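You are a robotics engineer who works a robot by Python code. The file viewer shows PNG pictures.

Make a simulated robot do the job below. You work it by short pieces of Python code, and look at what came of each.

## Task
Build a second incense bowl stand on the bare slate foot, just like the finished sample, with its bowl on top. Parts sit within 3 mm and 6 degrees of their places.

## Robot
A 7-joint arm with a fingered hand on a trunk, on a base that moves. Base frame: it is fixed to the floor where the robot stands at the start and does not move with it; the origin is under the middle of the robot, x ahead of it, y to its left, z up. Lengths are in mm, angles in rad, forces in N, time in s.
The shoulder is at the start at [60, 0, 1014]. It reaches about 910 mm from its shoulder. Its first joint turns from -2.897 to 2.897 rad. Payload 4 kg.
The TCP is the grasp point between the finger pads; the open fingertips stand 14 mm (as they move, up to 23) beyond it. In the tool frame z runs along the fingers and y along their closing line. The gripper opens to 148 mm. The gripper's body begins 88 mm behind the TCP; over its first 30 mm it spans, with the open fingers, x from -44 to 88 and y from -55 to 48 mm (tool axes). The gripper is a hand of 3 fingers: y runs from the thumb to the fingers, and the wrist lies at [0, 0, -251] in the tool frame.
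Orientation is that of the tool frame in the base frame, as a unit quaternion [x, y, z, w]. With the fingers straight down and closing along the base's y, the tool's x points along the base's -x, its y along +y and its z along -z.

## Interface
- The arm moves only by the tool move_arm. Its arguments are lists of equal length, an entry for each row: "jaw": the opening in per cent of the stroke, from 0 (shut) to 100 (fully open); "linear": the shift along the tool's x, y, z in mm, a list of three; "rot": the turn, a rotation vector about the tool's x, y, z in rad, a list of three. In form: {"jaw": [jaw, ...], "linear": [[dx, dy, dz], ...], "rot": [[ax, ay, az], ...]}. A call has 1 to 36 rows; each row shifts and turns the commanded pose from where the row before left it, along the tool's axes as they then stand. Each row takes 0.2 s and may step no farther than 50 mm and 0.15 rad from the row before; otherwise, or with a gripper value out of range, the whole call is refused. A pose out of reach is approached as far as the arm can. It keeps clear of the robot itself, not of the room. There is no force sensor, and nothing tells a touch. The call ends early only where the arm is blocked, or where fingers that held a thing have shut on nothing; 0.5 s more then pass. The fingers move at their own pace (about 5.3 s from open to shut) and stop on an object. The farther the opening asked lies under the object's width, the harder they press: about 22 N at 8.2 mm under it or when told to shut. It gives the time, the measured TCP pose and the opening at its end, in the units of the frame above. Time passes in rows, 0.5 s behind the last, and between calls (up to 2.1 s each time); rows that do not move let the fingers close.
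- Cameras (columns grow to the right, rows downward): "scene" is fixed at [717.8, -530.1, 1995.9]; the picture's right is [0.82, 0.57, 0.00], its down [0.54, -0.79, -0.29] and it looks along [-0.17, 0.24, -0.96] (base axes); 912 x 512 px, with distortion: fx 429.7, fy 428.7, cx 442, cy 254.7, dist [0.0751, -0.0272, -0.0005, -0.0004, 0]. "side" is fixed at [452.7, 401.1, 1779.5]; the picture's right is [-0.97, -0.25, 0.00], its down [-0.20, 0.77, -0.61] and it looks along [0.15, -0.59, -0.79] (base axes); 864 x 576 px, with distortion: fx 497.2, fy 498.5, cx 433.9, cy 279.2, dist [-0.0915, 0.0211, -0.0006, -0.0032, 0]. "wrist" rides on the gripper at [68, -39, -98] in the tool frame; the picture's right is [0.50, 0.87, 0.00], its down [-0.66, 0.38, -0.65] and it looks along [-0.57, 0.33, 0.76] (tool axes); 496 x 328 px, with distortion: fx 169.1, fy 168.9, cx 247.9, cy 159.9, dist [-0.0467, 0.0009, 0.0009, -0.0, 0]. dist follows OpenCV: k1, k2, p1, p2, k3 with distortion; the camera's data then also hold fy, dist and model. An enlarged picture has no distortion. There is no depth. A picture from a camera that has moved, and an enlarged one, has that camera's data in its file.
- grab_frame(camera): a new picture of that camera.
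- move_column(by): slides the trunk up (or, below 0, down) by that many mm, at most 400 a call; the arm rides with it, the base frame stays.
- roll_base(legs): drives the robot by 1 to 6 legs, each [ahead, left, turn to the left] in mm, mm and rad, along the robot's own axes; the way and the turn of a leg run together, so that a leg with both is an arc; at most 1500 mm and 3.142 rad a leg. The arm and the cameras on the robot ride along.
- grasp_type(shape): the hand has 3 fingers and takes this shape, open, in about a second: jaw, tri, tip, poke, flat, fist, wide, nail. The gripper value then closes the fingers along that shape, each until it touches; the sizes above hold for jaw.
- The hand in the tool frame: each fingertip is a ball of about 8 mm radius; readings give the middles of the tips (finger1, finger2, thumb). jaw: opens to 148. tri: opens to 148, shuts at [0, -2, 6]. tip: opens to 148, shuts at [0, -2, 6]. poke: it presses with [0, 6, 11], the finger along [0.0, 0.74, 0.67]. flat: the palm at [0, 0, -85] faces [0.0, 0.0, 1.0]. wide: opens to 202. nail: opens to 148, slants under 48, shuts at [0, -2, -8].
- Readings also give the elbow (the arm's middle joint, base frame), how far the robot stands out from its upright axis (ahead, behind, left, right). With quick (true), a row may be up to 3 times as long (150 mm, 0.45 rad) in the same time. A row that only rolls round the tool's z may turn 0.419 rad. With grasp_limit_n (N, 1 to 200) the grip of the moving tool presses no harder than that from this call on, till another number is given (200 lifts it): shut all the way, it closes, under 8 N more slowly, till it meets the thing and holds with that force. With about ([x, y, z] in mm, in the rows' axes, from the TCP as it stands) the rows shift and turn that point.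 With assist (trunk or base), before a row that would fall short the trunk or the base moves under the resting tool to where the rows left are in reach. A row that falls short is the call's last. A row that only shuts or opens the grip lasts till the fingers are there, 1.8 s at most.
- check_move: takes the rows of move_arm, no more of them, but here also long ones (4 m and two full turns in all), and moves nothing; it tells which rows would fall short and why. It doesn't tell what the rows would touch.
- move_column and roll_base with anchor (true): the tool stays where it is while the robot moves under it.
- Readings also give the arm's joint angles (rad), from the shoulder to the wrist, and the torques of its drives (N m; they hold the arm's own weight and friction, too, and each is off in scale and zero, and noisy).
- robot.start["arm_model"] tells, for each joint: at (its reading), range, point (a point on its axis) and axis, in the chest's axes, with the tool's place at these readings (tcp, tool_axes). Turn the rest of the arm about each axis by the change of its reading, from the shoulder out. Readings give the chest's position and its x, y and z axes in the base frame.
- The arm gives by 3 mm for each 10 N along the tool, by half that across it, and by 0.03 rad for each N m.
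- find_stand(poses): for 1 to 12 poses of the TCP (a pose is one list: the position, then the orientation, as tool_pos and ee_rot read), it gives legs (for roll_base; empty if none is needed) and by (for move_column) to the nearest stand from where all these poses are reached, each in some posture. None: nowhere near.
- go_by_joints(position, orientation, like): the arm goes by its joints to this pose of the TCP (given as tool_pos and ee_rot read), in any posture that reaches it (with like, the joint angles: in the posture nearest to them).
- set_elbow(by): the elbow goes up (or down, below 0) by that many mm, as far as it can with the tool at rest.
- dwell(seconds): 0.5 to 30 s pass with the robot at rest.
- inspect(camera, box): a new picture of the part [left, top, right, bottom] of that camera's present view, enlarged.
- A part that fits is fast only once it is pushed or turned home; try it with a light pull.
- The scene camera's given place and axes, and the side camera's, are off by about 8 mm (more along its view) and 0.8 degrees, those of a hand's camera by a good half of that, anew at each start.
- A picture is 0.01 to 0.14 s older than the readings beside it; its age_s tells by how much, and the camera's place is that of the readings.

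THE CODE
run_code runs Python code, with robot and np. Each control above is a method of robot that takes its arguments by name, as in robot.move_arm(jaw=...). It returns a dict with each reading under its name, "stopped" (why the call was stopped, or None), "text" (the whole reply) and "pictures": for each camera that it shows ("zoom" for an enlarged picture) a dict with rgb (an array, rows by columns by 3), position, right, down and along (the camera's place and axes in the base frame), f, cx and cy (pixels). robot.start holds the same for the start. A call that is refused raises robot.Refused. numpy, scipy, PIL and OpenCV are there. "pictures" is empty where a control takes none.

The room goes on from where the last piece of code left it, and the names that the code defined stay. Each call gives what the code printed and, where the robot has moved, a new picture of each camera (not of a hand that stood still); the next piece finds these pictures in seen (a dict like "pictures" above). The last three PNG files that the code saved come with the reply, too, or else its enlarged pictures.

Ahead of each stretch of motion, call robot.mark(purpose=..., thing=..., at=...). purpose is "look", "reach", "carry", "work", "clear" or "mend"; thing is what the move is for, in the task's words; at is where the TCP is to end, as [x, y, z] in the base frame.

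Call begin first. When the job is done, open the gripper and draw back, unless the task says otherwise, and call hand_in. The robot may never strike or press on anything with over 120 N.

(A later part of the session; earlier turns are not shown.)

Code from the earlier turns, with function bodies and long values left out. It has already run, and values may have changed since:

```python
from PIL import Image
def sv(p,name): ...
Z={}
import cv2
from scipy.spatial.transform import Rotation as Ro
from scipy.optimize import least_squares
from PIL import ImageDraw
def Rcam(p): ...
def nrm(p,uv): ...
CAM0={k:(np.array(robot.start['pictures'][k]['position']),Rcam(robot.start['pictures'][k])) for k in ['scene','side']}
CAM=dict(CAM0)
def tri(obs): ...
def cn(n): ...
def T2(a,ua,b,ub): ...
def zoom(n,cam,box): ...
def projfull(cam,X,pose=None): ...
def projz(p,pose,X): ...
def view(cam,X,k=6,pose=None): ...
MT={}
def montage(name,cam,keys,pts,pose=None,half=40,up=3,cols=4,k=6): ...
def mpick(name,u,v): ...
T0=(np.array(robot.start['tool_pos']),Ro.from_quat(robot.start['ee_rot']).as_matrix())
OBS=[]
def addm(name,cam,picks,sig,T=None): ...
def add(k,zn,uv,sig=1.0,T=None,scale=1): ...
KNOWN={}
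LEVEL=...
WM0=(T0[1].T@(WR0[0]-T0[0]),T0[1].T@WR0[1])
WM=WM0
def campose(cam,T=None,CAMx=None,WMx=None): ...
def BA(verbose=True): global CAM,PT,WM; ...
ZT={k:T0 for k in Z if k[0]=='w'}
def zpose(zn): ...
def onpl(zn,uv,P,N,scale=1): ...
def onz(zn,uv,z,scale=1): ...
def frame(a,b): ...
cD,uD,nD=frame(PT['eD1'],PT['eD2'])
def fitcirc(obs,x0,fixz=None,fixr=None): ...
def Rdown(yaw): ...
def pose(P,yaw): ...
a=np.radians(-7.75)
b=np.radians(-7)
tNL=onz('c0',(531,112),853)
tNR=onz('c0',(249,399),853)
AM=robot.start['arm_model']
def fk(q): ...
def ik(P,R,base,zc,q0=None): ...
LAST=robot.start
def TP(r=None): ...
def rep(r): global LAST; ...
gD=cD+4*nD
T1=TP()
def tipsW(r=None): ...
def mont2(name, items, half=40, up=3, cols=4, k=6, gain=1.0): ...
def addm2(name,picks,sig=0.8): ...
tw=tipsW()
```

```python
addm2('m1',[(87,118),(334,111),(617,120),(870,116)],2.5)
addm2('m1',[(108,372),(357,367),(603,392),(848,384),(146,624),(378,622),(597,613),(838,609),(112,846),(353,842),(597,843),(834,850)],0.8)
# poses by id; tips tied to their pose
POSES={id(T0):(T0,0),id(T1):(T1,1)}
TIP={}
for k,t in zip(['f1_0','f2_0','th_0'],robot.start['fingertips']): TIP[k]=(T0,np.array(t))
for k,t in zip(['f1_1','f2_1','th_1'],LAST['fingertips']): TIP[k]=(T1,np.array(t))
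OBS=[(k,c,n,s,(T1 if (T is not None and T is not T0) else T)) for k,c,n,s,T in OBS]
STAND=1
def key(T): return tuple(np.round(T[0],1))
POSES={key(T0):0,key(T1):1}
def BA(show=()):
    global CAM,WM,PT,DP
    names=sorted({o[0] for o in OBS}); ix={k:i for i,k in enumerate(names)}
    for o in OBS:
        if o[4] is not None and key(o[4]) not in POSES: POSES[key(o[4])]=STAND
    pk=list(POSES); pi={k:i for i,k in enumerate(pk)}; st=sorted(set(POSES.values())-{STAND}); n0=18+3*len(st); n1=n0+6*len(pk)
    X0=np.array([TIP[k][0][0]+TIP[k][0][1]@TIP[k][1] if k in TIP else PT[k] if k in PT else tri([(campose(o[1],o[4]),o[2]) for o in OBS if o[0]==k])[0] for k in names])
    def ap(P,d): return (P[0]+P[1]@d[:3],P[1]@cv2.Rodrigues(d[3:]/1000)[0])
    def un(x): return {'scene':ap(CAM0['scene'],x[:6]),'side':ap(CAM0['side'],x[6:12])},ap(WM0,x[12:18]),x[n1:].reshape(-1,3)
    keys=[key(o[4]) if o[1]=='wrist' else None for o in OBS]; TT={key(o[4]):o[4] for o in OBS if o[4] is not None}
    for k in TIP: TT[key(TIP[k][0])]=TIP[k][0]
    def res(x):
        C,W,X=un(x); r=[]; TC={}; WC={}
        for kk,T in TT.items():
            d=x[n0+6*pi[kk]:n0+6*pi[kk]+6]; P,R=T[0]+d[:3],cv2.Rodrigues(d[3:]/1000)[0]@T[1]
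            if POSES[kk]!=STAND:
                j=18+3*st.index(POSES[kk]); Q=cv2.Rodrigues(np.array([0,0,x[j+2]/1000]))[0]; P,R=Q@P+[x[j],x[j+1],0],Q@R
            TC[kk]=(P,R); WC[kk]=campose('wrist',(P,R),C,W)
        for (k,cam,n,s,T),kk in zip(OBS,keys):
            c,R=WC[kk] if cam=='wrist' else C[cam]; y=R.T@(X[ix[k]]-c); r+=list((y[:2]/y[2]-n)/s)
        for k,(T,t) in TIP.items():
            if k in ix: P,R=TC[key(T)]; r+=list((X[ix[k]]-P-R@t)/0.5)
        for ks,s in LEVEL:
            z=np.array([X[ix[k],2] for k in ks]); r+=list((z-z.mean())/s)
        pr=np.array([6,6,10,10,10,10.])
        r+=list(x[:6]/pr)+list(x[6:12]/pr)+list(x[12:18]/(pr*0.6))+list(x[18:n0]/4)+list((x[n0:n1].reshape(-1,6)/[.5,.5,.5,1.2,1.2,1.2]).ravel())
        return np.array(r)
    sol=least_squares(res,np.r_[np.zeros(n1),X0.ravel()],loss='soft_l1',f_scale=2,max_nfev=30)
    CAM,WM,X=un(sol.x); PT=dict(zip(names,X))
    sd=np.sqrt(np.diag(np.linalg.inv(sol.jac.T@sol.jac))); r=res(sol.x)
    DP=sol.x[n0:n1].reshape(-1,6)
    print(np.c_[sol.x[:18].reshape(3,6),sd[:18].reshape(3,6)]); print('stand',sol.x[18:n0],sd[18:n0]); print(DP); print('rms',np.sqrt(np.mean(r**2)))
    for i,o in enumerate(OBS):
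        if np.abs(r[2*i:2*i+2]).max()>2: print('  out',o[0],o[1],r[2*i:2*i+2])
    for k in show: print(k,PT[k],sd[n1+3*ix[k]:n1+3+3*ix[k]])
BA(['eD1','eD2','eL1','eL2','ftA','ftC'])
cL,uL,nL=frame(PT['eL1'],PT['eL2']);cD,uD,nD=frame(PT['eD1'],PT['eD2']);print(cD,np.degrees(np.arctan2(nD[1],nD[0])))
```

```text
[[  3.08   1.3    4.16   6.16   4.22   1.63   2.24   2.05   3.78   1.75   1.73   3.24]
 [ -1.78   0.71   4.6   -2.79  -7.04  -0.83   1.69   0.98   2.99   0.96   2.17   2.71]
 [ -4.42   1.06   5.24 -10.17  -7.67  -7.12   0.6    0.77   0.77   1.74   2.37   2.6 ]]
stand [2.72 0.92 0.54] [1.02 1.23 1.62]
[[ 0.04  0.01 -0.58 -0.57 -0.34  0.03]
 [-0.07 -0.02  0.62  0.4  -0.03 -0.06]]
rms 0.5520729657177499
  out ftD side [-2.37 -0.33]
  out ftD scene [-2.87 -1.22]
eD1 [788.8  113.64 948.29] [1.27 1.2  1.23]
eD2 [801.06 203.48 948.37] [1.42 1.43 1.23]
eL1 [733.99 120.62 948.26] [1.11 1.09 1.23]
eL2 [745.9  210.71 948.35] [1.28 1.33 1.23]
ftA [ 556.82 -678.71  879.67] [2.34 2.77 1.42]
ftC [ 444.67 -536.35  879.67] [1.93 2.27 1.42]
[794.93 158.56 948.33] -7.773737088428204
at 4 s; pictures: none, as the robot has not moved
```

```python
JAW=100.
def rows_from(poses,start=None):
    P,R=start or TP(); lin=[];rot=[]
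    for P2,R2 in poses:
        lin.append([float(v) for v in R.T@(P2-P)]); rot.append([float(v) for v in Ro.from_matrix(R.T@R2).as_rotvec()]); P,R=P2,R2
    return lin,rot
def plan(via,P1,R1,vmax=45,wmax=0.14,acc=14,rspan=(0,1),rad=60,start=None,vend=None,vstart=None):
    P,R=start or TP(); W=[P]+[np.array(v,float) for v in via]+[np.array(P1,float)]
    pts=[W[0]]
    for i in range(1,len(W)-1):
        d0,d1=W[i-1]-W[i],W[i+1]-W[i];l0,l1=np.linalg.norm(d0),np.linalg.norm(d1)
        A=W[i]+d0/l0*min(rad,l0/2);B=W[i]+d1/l1*min(rad,l1/2)
        pts+=[(1-t)**2*A+2*t*(1-t)*W[i]+t*t*B for t in np.linspace(0,1,20)]
    pts=np.array(pts+[W[-1]]); s=np.r_[0,np.cumsum(np.linalg.norm(np.diff(pts,axis=0),axis=1))];L=s[-1]
    rv=Ro.from_matrix(R1@R.T).as_rotvec(); ang=np.linalg.norm(rv)
    v=min(vmax,wmax*L*(rspan[1]-rspan[0])/max(ang,1e-6))
    n=1
    while True:
        st=np.array([min(v,(vstart or acc)+acc*i,(vend or acc)+acc*(n-1-i)) for i in range(n)])
        if st.sum()>=L: break
        n+=1
    ss=np.cumsum(st)*L/st.sum()
    return [(np.array([np.interp(x,s,pts[:,j]) for j in range(3)]),Ro.from_rotvec(rv*np.clip((x/L-rspan[0])/(rspan[1]-rspan[0]),0,1)).as_matrix()@R) for x in ss]
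def go(poses,jaw=None,check=True,start=None,**kw):
    global JAW,CMD
    lin,rot=rows_from(poses,start); n=len(lin)
    j=[JAW]*n if jaw is None else ([float(jaw)]*n if np.isscalar(jaw) else [float(v) for v in jaw])
    if check:
        c=robot.check_move(jaw=j,linear=lin,rot=rot); print(n,'rows; check:',c['text'])
        if check=='only': return c
    r=rep(robot.move_arm(jaw=j,linear=lin,rot=rot,**kw)); JAW=j[-1]; CMD=poses[-1]
    print('   err',TP()[0]-poses[-1][0],np.degrees(Ro.from_matrix(TP()[1]@poses[-1][1].T).as_rotvec()))
    return r
yD=np.arctan2(nD[1],nD[0])-np.pi/2
gD=cD+4*nD
ps=plan([[gD[0]-10,gD[1]-8,1020]],[gD[0],gD[1],982],Rdown(yD))
go(ps,jaw=35,check='only');
```

```text
14 rows; check: every row is in reach
fingertips at the last pose, as now bent (base frame): [[849.0, 221.0, 977.0], [830.0, 80.0, 977.0], [717.0, 167.0, 977.0]]
at 4 s; pictures: scene, wrist, side
```

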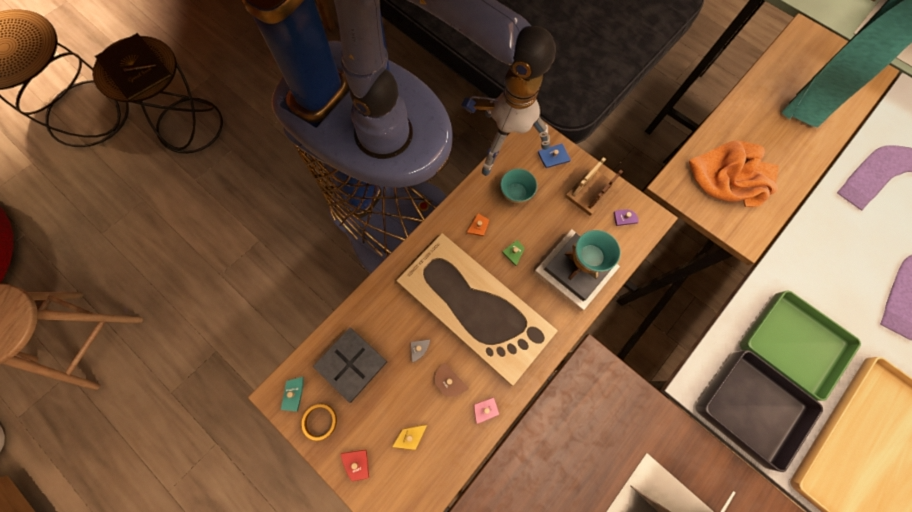

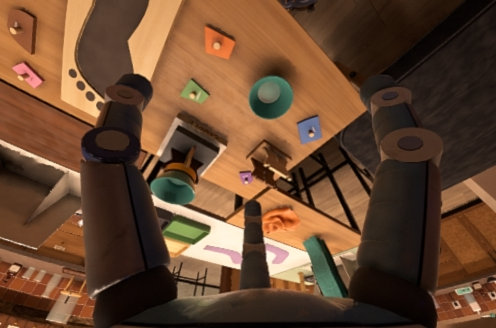

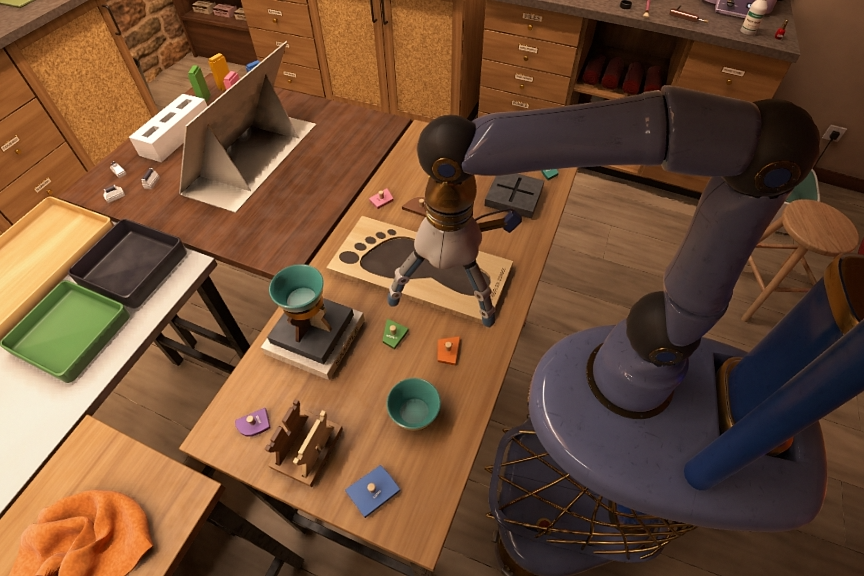

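```python
robot.mark(purpose='reach',thing='dark board',at=[float(gD[0]),float(gD[1]),941.])
go(ps,jaw=35,check=False)
tw=tipsW()
mont2('m2',[('th_2','scene',tw[2]),('f2_2','scene',tw[1]),('f1_2','side',tw[0]),('th_2','side',tw[2])]+[(k,'wrist',PT[k]) for k in ['kpurp','kgreen','korng','rkA','eL1','eL2','eD1','eD2']],gain=1.3)
def zoomX(n,cam,X,k=6,up=None,gain=1.0):
    T=TP(); p=view(cam,X,k,campose(cam,T)); Z[n]=p; ZT[n]=T; up=up or (2 if cam=='wrist' else 1)
    im=Image.fromarray((255*(p['rgb']/255.)**(1/gain)).astype(np.uint8)); im.resize((im.width*up,im.height*up),Image.BICUBIC).save(n+'.png'); return p
zoomX('s_a','side',TP()[0],4);zoomX('c_a','scene',TP()[0],5);
```

```text
t 8.2 stop None pos [798.4 154.2 982.9] yaw,ry,rx [-97.7   -0.02   0.32] w 51.0 tips [[29.7, 16.5, 5.7], [-29.1, 17.4, 5.6], [0.4, -33.0, 6.3]]
   q [-0.398, 1.009, -0.079, 0.84, 0.075, 1.293, 0.471] tq [0.09, -18.85, 1.08, -7.28, -0.01, 0.04, -0.05] base [153.3, -69.4, -0.0] chest [154.9, -72.1, 1137.8]
   err [-0.5  -3.82  0.9 ] [ 0.32 -0.02  0.07]
at 8 s; pictures: scene, wrist, side, m2.png, s_a.png, c_a.png
```

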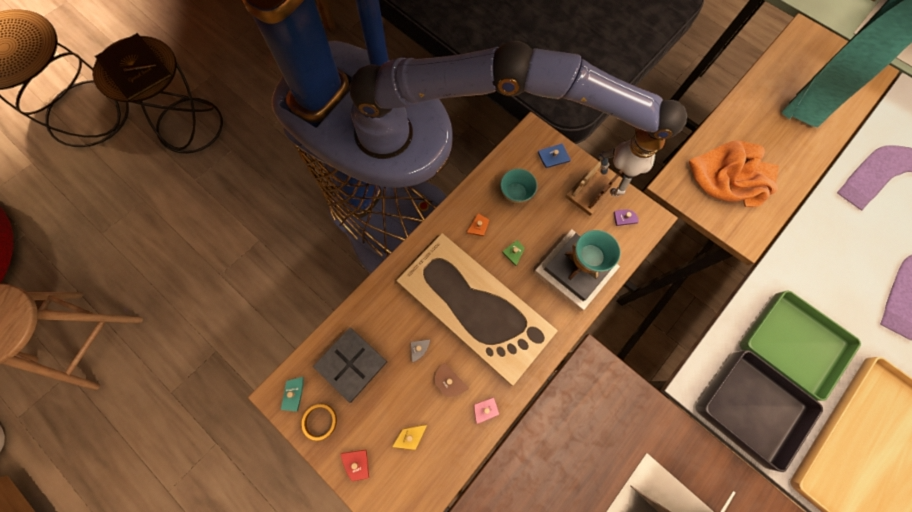

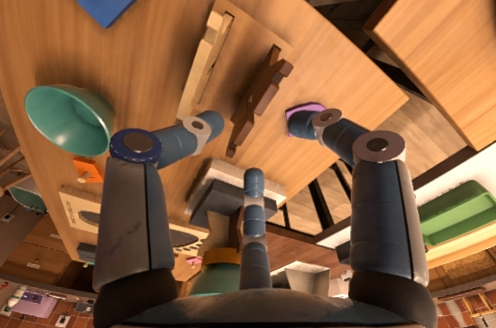

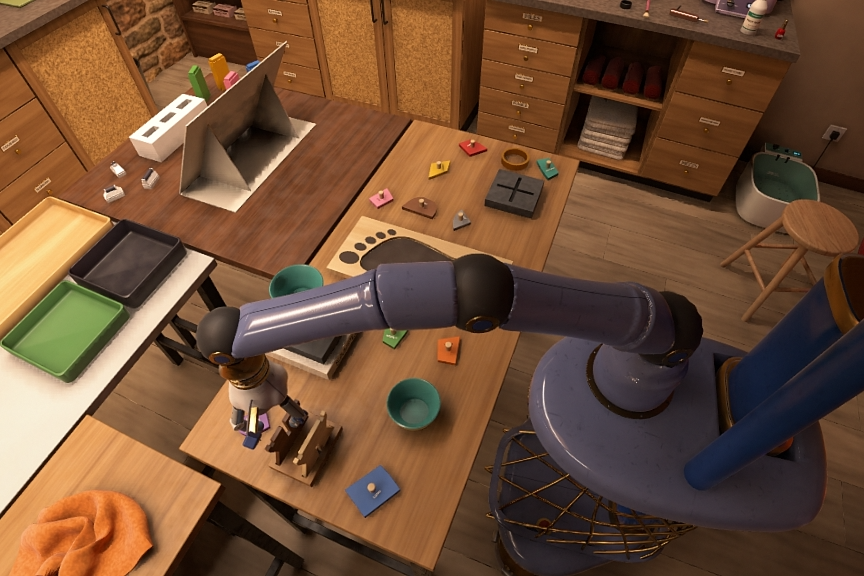

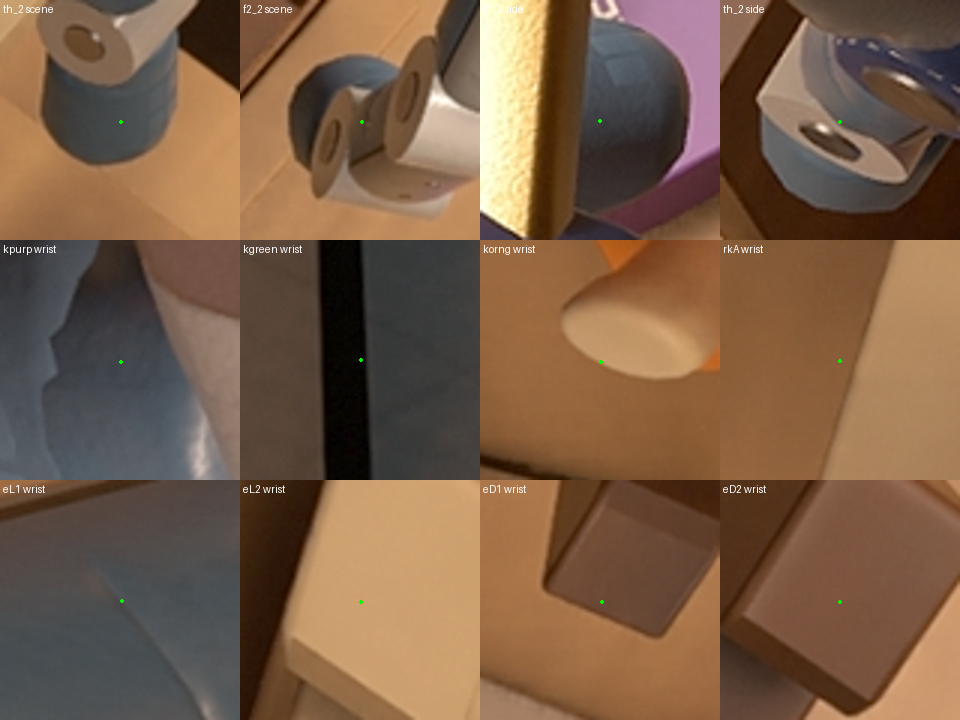

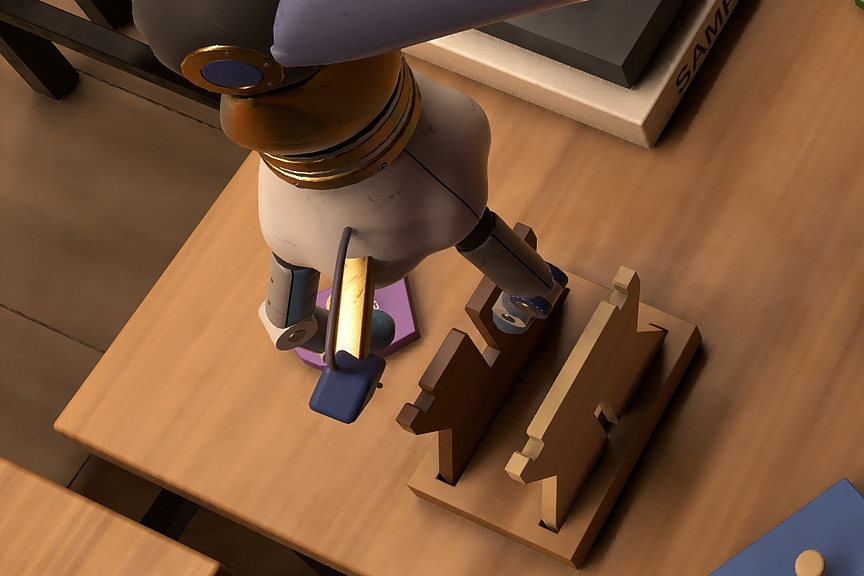

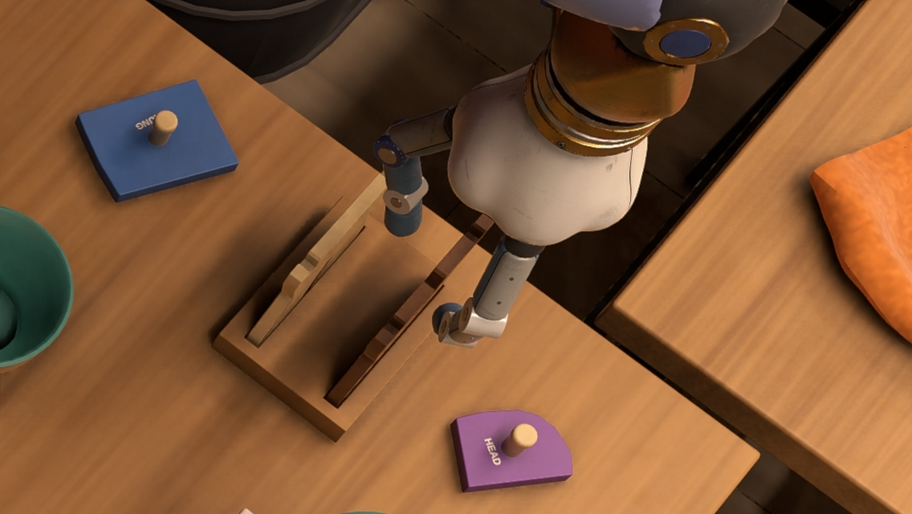

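```python
T2p=TP()
zoomX('w_a1','wrist',cD+[0,10,-10],2.6,gain=1.4);zoomX('w_a2','wrist',(PT['eD2']+PT['eL2'])/2+[0,0,-20],3.6,gain=1.3);zoomX('w_a3','wrist',TP()[0]+[0,0,-6],2.8,gain=1.3)
print([ (k,Z[k]['rgb'].shape) for k in ['w_a1','w_a2','w_a3']])
print([2*projz(Z['w_a3'],zpose('w_a3'),X)+.5 for X in tipsW()])
```

```text
[('w_a1', (324, 496, 3)), ('w_a2', (324, 496, 3)), ('w_a3', (324, 496, 3))]
[array([734.91, 216.31]), array([492.38, 499.5 ]), array([269.68, 216.16])]
at 8 s; pictures: w_a1.png, w_a2.png, w_a3.png
```

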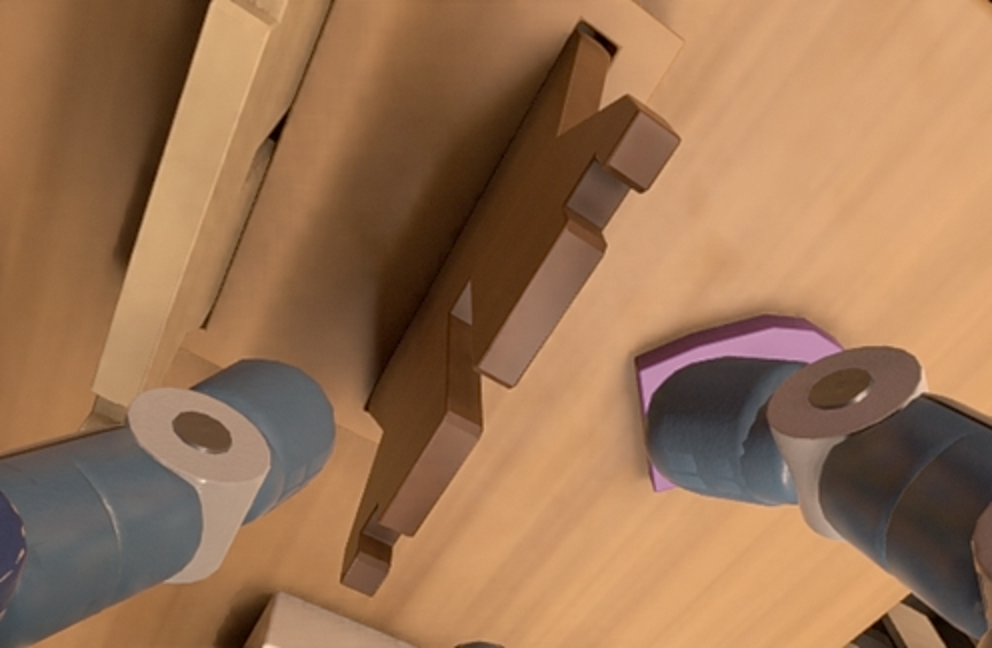

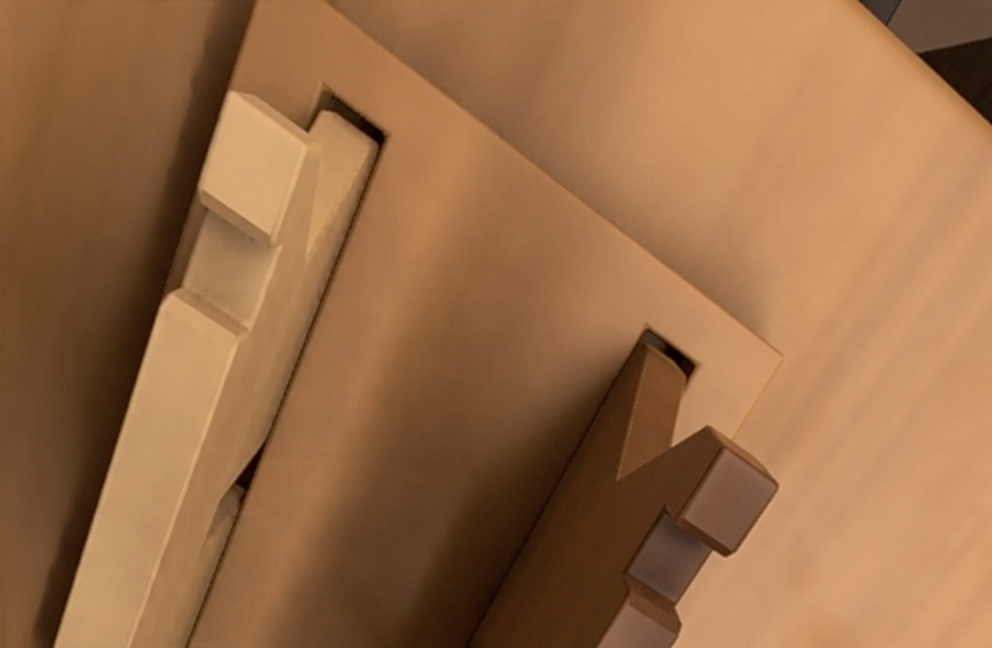

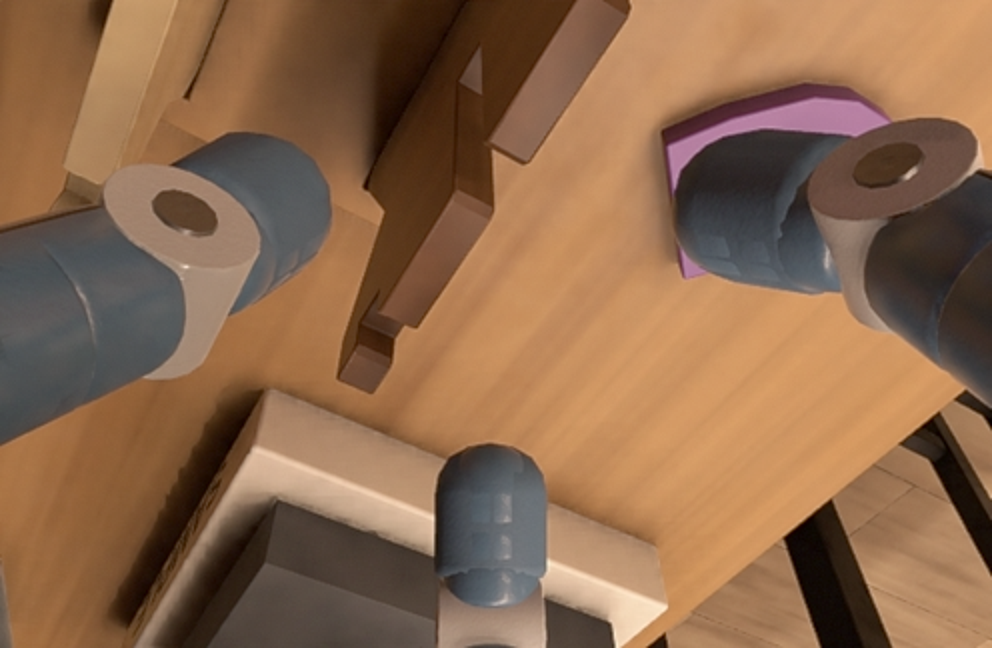

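```python
addm2('m2',[(633,340)],1.2)
add('eD2','w_a2',(728,498),1,T2p,2);add('eL2','w_a2',(254,163),1,T2p,2);add('rkD','w_a2',(783,355),1,T2p,2);add('eD1','w_a1',(365,577),0.7,T2p,2)
for k,t in zip(['f1_2','f2_2','th_2'],LAST['fingertips']): TIP[k]=(T2p,np.array(t))
add('th_2','w_a3',(260,203),5,T2p,2);add('f1_2','w_a3',(746,202),5,T2p,2);add('f2_2','w_a3',(491,497),3,T2p,2)
addm2('m2',[(104,104),(353,118)],3)
BA(['eD1','eD2','eL1','eL2','ftA','ftC'])
cL,uL,nL=frame(PT['eL1'],PT['eL2']);cD,uD,nD=frame(PT['eD1'],PT['eD2']);print(cD,np.degrees(np.arctan2(nD[1],nD[0])))
print([2*projz(Z['w_a3'],zpose('w_a3'),X)+.5 for X in tipsW()])
```

```text
[[ 2.55  2.65 -0.4   6.13  3.99  1.8   2.    1.98  2.35  1.65  1.61  2.27]
 [-2.06  1.06  1.12 -2.63 -6.82 -0.82  1.34  0.96  1.78  0.9   1.61  1.93]
 [-4.29  1.88  4.6  -8.82 -8.2  -6.77  0.5   0.57  0.62  1.43  1.74  2.02]]
stand [1.94 1.25 0.72] [0.89 1.13 1.51]
[[ 0.03  0.02 -1.   -0.31 -0.22  0.03]
 [-0.03 -0.04  0.14  0.57  0.29  0.21]
 [-0.03  0.02  0.72 -0.43  0.46 -0.33]]
rms 0.5725974216663319
  out ftD side [-2.37 -0.34]
  out ftD scene [-2.85 -1.24]
  out th_0 wrist [ 2.06 -1.03]
eD1 [790.06 114.35 946.66] [0.56 0.59 0.8 ]
eD2 [802.09 204.63 946.73] [0.68 0.65 0.82]
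eL1 [734.98 121.44 946.63] [0.57 0.56 0.81]
eL2 [747.1  212.06 946.67] [0.64 0.62 0.81]
ftA [ 556.75 -682.14  877.74] [1.79 1.78 0.92]
ftC [ 444.03 -539.01  877.74] [1.54 1.56 0.92]
[796.08 159.49 946.69] -7.587240137524581
[array([732.72, 211.85]), array([491.98, 495.19]), array([270.22, 211.99])]
at 8 s; pictures: none, as the robot has not moved
```

```python
yD=np.arctan2(nD[1],nD[0])-np.pi/2
gD=cD+4*nD; gD[2]=937
robot.mark(purpose='reach',thing='dark board',at=[float(v) for v in gD])
ps=plan([[gD[0],gD[1],965]],gD,Rdown(yD),acc=10)
go(ps,jaw=28,check=False)
zoomX('w_b1','wrist',cD+[0,10,-10],2.2,gain=1.4);
for k in ['eD1','eD2']: print(2*projz(Z['w_b1'],zpose('w_b1'),PT[k])+.5)
```

```text
t 9.5 stop None pos [801.  160.1 938.2] yaw,ry,rx [-97.7    0.19  -0.47] w 43.1 tips [[25.5, 14.5, 4.9], [-24.9, 14.6, 5.0], [0.4, -27.6, 5.6]]
   q [-0.41, 1.087, -0.08, 0.826, 0.07, 1.236, 0.485] tq [-0.16, -18.84, 1.03, -6.92, -0.04, -0.04, 0.01] base [153.3, -69.4, -0.0] chest [154.8, -72.1, 1137.8]
   err [0.96 1.14 1.2 ] [-0.47  0.19 -0.12]
[355.82 564.59]
[653.55 171.73]
at 9 s; pictures: scene, wrist, side, w_b1.png
```

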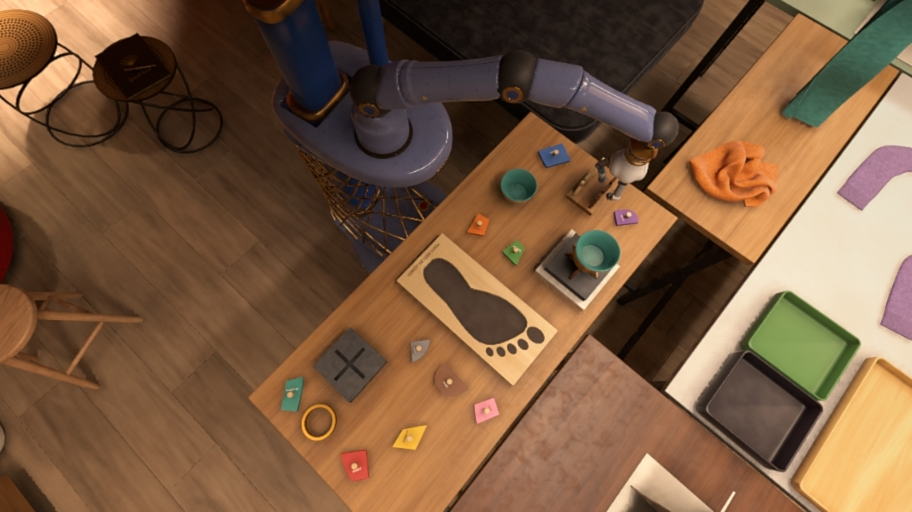

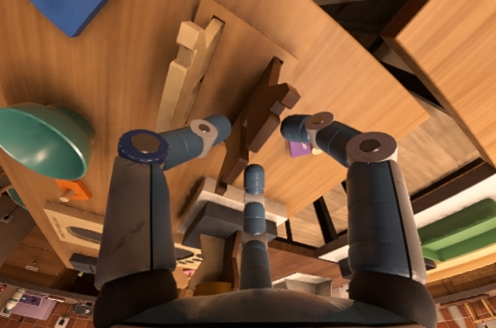

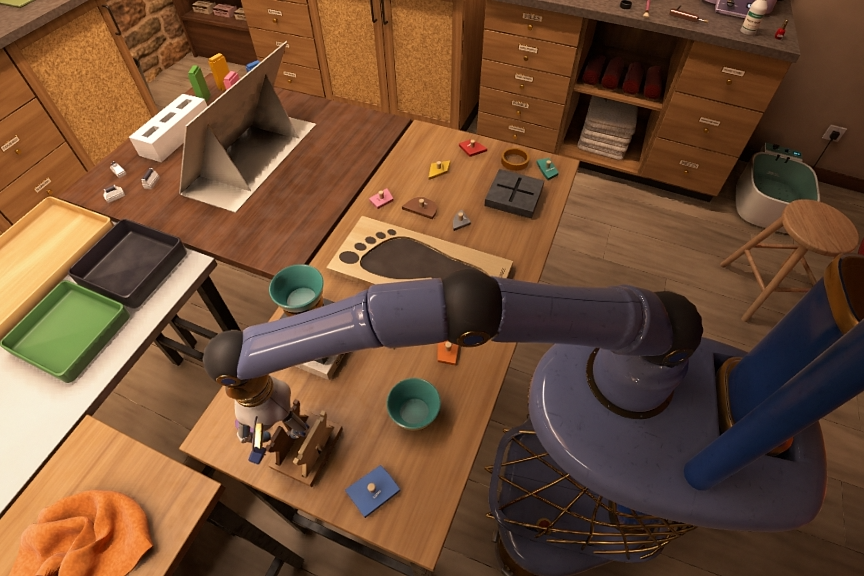

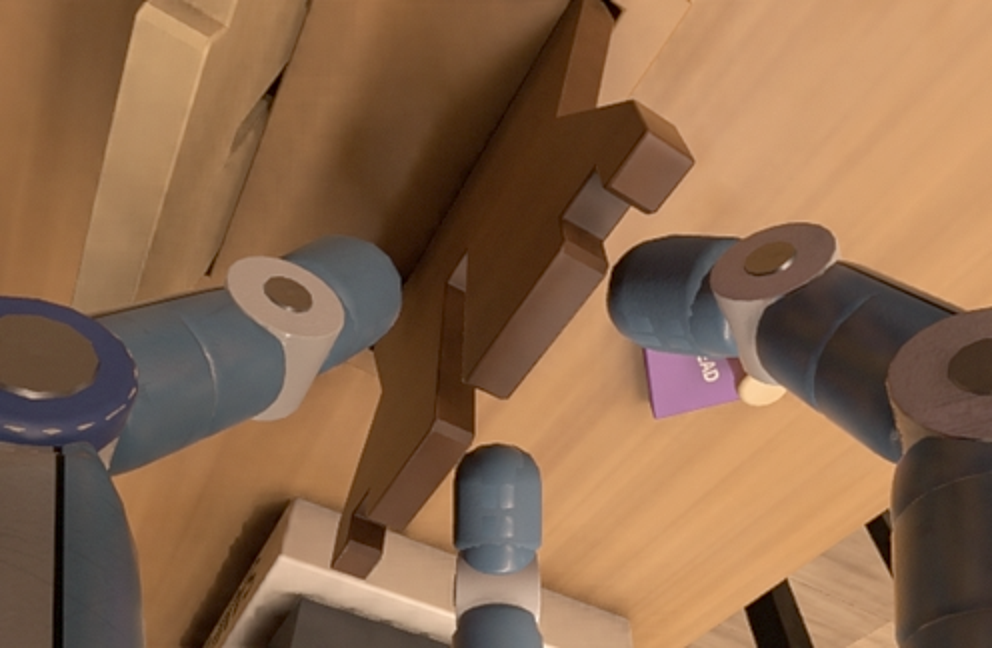

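```python
T3=TP();add('eD2','w_b1',(651,171),0.7,T3,2);add('eD1','w_b1',(356,560),0.7,T3,2)
g=gD.copy();g[2]=938
go([(g,TP()[1])]*2,jaw=[20,0],check=False)
zoomX('w_b2','wrist',cD+[0,10,-10],2.2,gain=1.4);
for k in ['eD1','eD2']: print(2*projz(Z['w_b2'],zpose('w_b2'),PT[k])+.5)
zoomX('c_a','scene',TP()[0],6);print(LAST['text'])
```

```text
t 12.0 stop None pos [801.1 157.9 937.6] yaw,ry,rx [-97.7    0.27  -0.39] w 11.4 tips [[5.9, 4.9, 2.6], [-5.7, 4.2, 3.9], [-0.1, -12.4, 4.1]]
   q [-0.408, 1.082, -0.08, 0.84, 0.07, 1.229, 0.483] tq [0.38, -19.49, 0.96, -7.33, -0.06, 0.01, -0.05] base [153.3, -69.4, -0.0] chest [154.9, -72.0, 1137.8]
   err [ 1.06 -1.06 -0.4 ] [ 0.09  0.08 -0.  ]
[352.77 569.64]
[657.63 166.06]
clock: 12.0
tool_pos: [801.1, 157.9, 937.6]
ee_rot: [0.753, 0.658, -0.004, 0.001]
gripper_width: 11.4
shape: jaw
fingertips: [[5.9, 4.9, 2.6], [-5.7, 4.2, 3.9], [-0.1, -12.4, 4.1]]
joint angles: [-0.408, 1.082, -0.08, 0.84, 0.07, 1.229, 0.483]
joint torques: [0.38, -19.49, 0.96, -7.33, -0.06, 0.01, -0.05]
elbow: [505.8, 52.0, 1263.7]
joints allow a turn about the tool's z of: [2.793, -3.84]
trunk travel left (down, up): [-574.0, 16.0]
robot x, y, heading: [153.3, -69.4, -0.0]
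stands out: [696.0, 319.0, 330.0, 322.0]
chest position: [154.9, -72.0, 1137.8]
chest axes: [[1.0, 0.0014, -0.0001], [-0.0014, 1.0, -0.0002], [0.0001, 0.0002, 1.0]]
at 12 s; pictures: scene, wrist, side, w_b2.png, c_a.png
```

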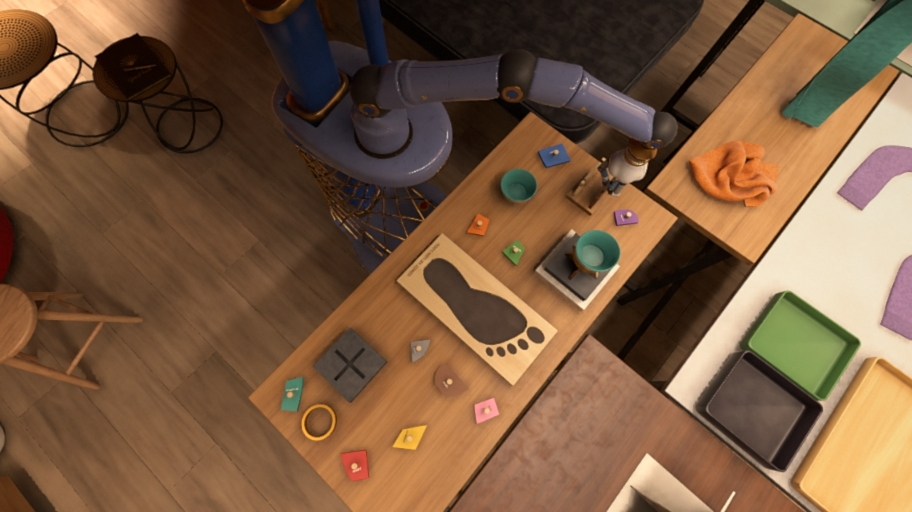

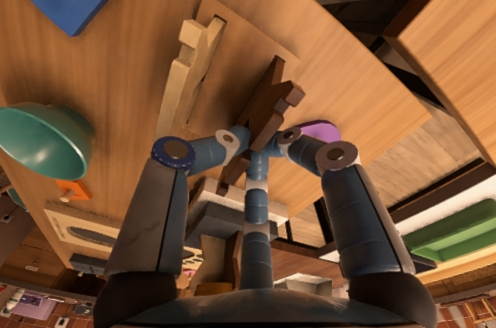

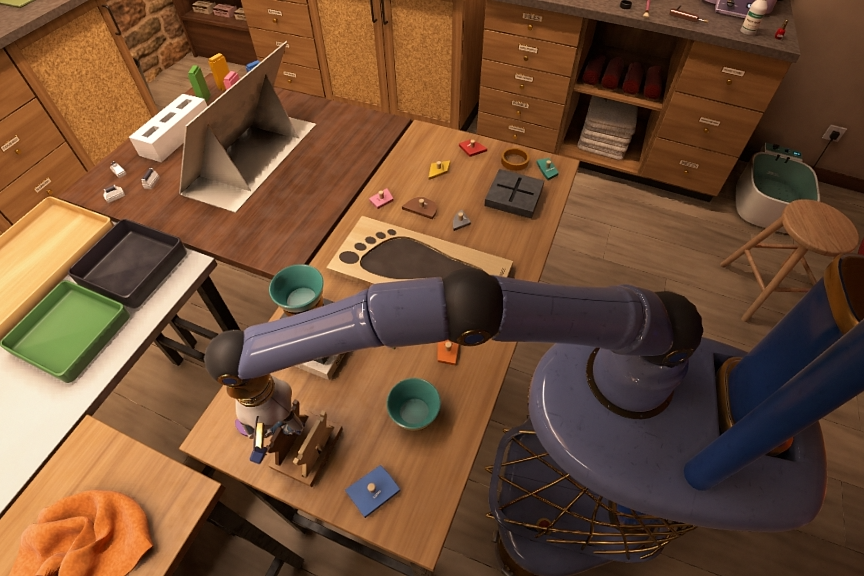

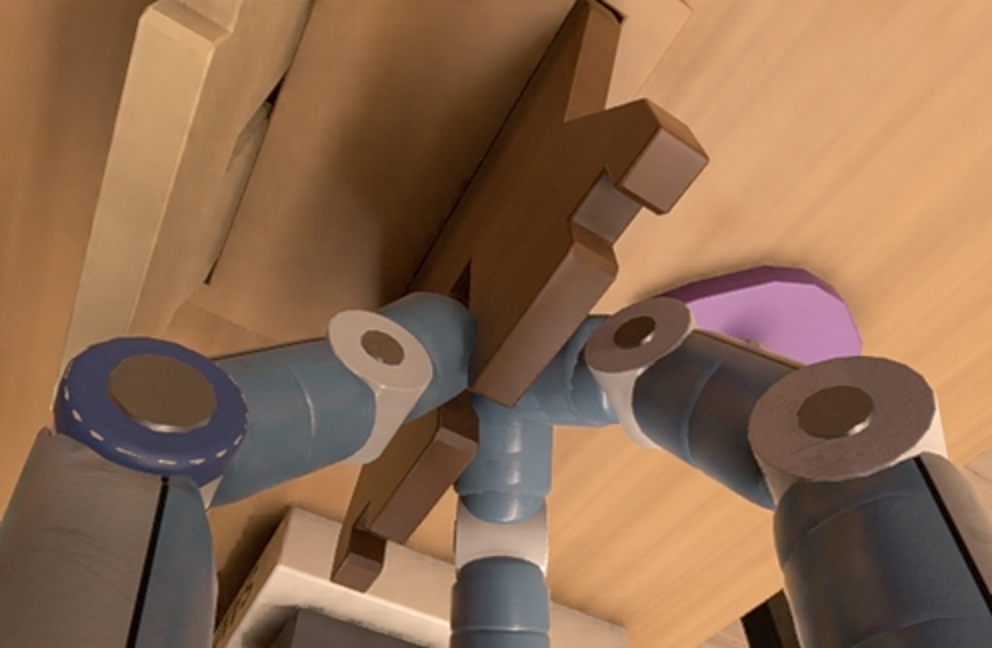

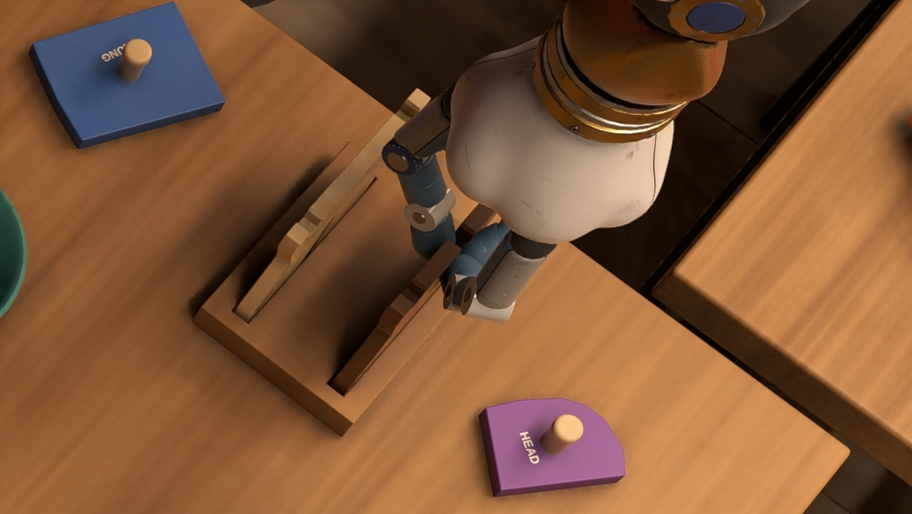

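```python
cF=np.mean([PT['sl%d'%i] for i in range(1,9)],0)
robot.mark(purpose='carry',thing='dark board',at=[float(cF[0]+4),float(cF[1]),947.])
P,R=TP()
go([(P+[0,0,z],R) for z in (4,10,18,30,45)],check=False)
zoomX('w_b3','wrist',TP()[0]+[0,10,-10],2.0,gain=1.4);zoomX('s_a','side',TP()[0]+[0,0,-40],6,gain=1.3);zoomX('c_a','scene',TP()[0]+[0,0,-40],6,gain=1.3);
```

```text
t 13.6 stop None pos [799.5 158.9 982.9] yaw,ry,rx [-97.7    0.12  -0.56] w 11.2 tips [[5.2, 5.4, 3.4], [-5.7, 4.2, 3.9], [-0.1, -10.7, 4.7]]
   q [-0.408, 1.035, -0.082, 0.789, 0.066, 1.325, 0.485] tq [-0.1, -19.29, 1.0, -7.39, -0.02, 0.1, -0.01] base [153.3, -69.4, -0.0] chest [155.0, -72.0, 1137.7]
   err [-1.6  1.   0.3] [-0.17 -0.15  0.  ]
at 14 s; pictures: scene, wrist, side, w_b3.png, s_a.png, c_a.png
```

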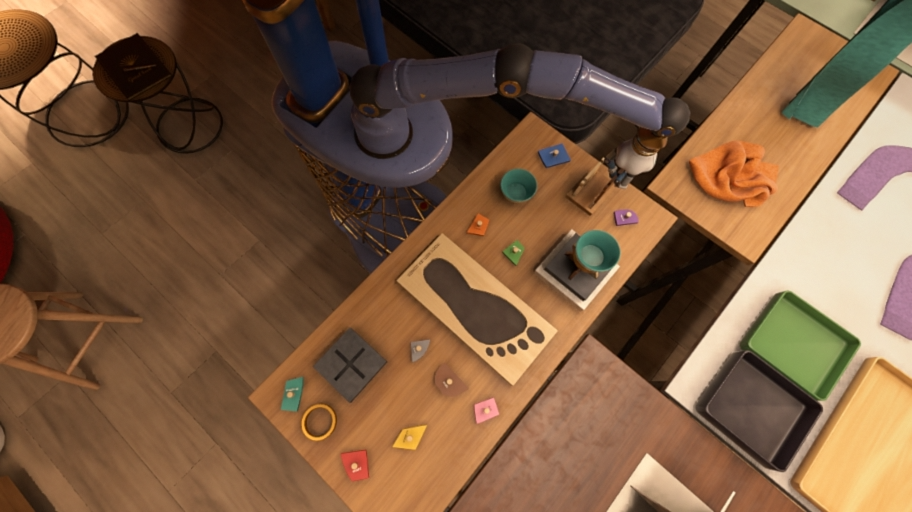

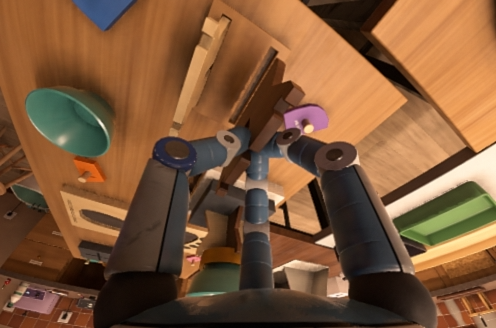

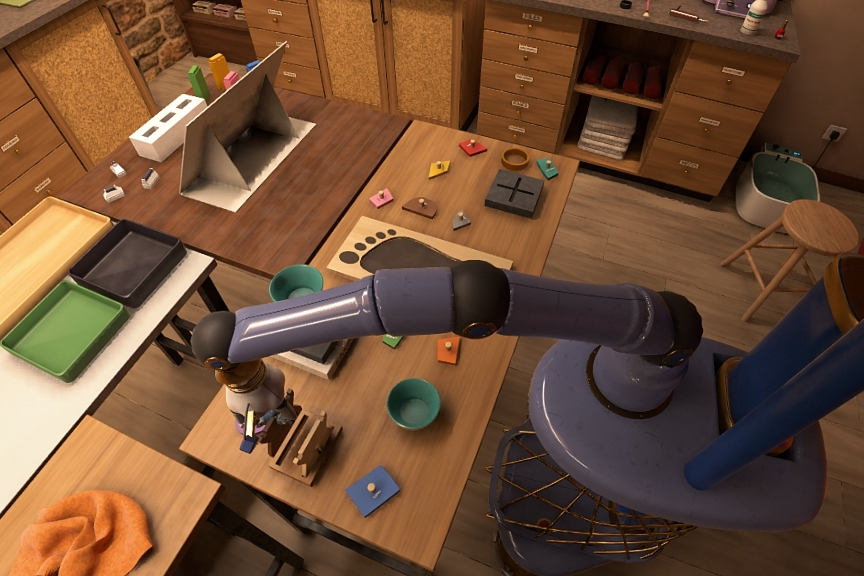

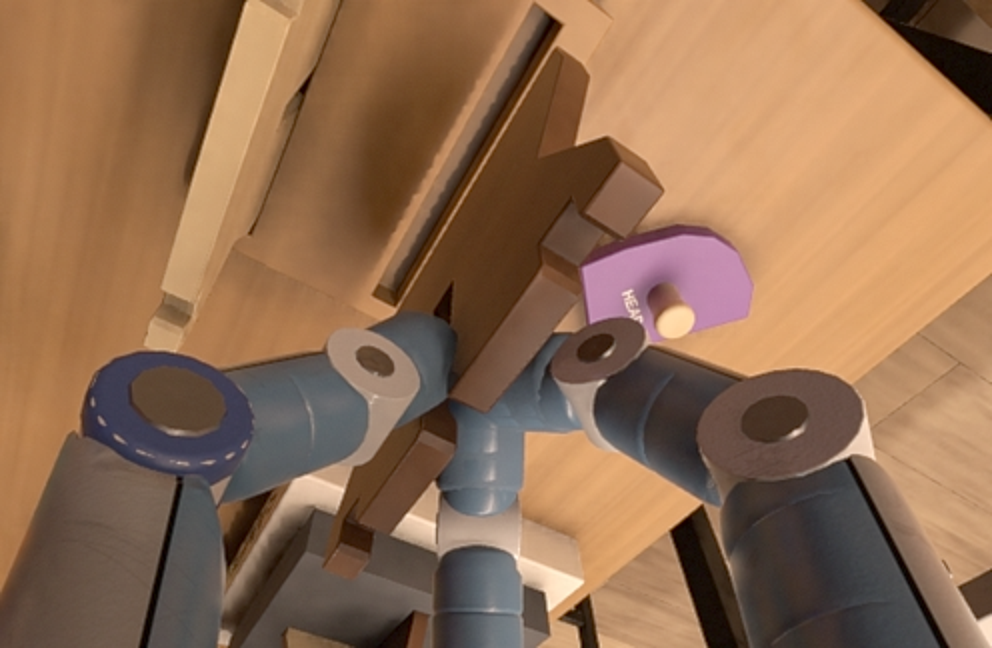

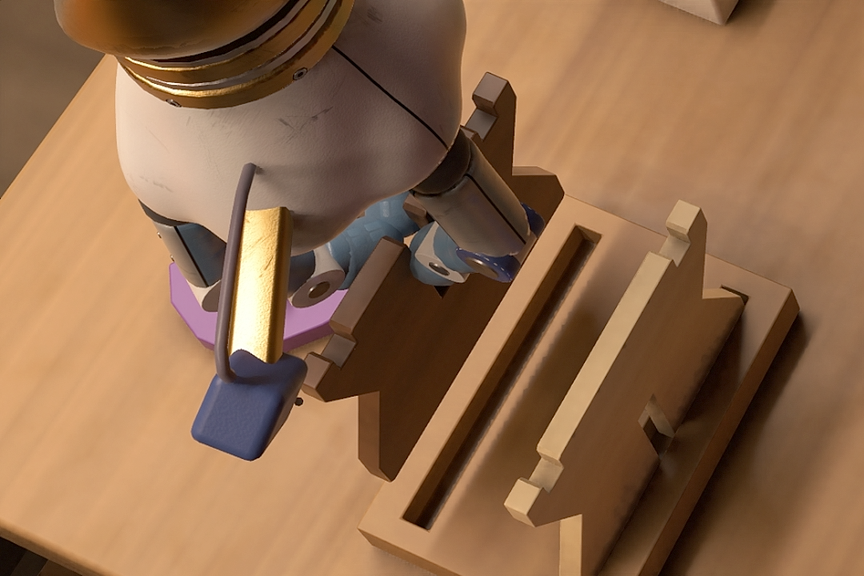

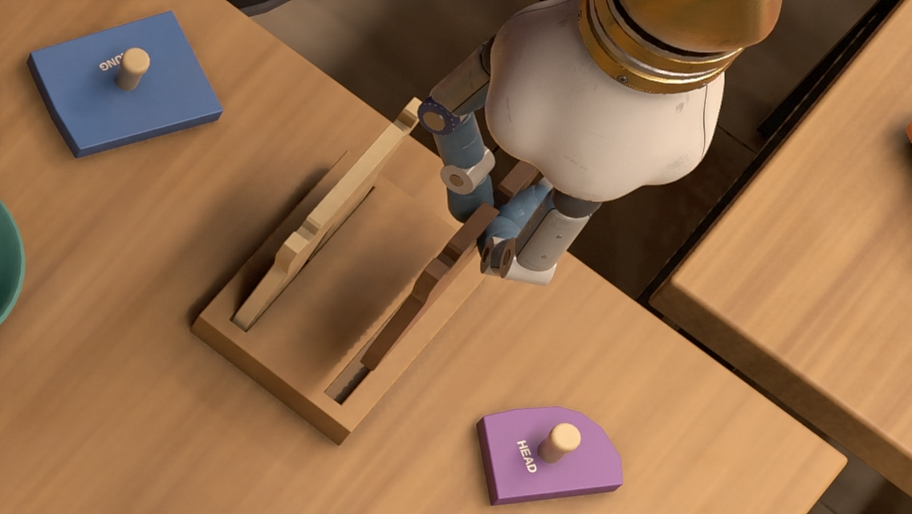

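```python
def fitpose(obs,x0,prior=None):
    # obs: (zoom name, scale, model point, pixel); pose of the part in the tool frame
    T=TP()
    def res(x):
        R=cv2.Rodrigues(x[3:6])[0]; r=[]
        for zn,sc,m,uv in obs:
            Tz=ZT[zn]; X=Tz[0]+Tz[1]@(x[:3]+R@np.array(m,float))
            r+=list(((projz(Z[zn],zpose(zn),X)+.5)*sc-.5-uv)/sc)
        return np.array(r)
    s=least_squares(res,np.array(x0,float)); sd=np.sqrt(np.diag(np.linalg.inv(s.jac.T@s.jac)))
    print('in hand',s.x[:3],np.degrees(s.x[3:]),'sd',sd[:3],np.degrees(sd[3:]));print('  res',s.fun)
    return (s.x[:3],cv2.Rodrigues(s.x[3:6])[0])
ow=[('w_b3',2,(45.5,0,0),(622,200)),('w_b3',2,(-45.5,0,0),(345,561)),('w_b3',2,(36,-4,41),(538,158)),('w_b3',2,(49.5,-4,10.6),(609,136)),('w_b3',2,(49.8,-4,77),(561,51)),('w_b3',2,(49.8,4,77),(589,73))]
os_=[('s_a',1,(-45.5,0,0),(489,89)),('s_a',1,(36,-4,41),(379,391)),('s_a',1,(36,4,41),(359,394)),('s_a',1,(-36,-4,41),(513,167)),('s_a',1,(49.8,-4,77),(381,468)),('s_a',1,(49.8,4,77),(359,458)),('c_a',1,(-45.5,0,0),(436,271))]
os_.pop(2)
H=fitpose(ow,[0,-4,-10,0,0,0]);H=fitpose(ow+os_,[0,-4,-10,0,0,0])
# same board as it stood in the rack, as a check of the model
Hr=fitpose([('w_a1',2,(45.5,0,0),(643,148)),('w_a1',2,(-45.5,0,0),(365,577)),('w_a1',2,(36,-4,41),(558,135)),('w_a1',2,(49.5,-4,10.6),(628,94)),('w_a2',2,(49.8,-4,77),(648,345)),('w_a2',2,(49.8,4,77),(686,377))],[0,-4,30,0,0,0])
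print('true',T2p[1].T@(cD-T2p[0]),np.degrees(Ro.from_matrix(T2p[1].T@Rdown(yD)).as_rotvec()))
T=TP();Pb,Rb=T[0]+T[1]@H[0],T[1]@H[1]
for uv in [(381,468),(391,482),(555,175),(563,192),(513,167)]:
    print(Rb.T@(onpl('s_a',uv,Pb-4*Rb[:,1],Rb[:,1])-Pb))
zoomX('s_b','side',Pb+Rb@[45,0,70],14,gain=1.6);zoomX('w_b4','wrist',Pb+Rb@[45,0,60],6,gain=1.5);zoomX('c_b','scene',Pb+Rb@[-45,0,60],14,gain=1.4);
```

```text
in hand [ 0.61 -4.4  -8.89] [-1.87 -0.26  0.53] sd [0.2  0.31 0.61] [0.31 0.24 0.32]
  res [ 0.84  0.35  0.08 -0.05 -0.68 -0.71 -0.76 -0.12  0.15  0.51  0.37 -0.03]
in hand [ 0.64 -4.05 -9.82] [-3.23 -0.42 -0.44] sd [0.14 0.2  0.38] [0.21 0.16 0.17]
  res [ 0.28  0.57  2.15  2.71  0.85  1.25 -1.11  0.39  2.51  3.09  2.93  2.3   1.24 -0.89  2.27 -0.74 -1.43  5.44  2.3   1.65  1.36  1.2   0.5  -1.87]
in hand [ 4.64 -2.85 37.28] [-0.41 -0.59 -0.01] sd [0.2  0.29 0.74] [0.25 0.2  0.3 ]
  res [ 0.28  0.8  -0.05 -0.2   0.05  0.23 -0.25 -0.97 -0.62  0.58  0.59 -0.49]
true [ 4.72 -3.   36.23] [-0.02 -0.32 -0.12]
[50.02 -4.   74.53]
[50.32 -4.   88.47]
[-49.56  -4.    75.74]
[-49.46  -4.    90.42]
[-37.32  -4.    39.65]
at 14 s; pictures: s_b.png, w_b4.png, c_b.png
```

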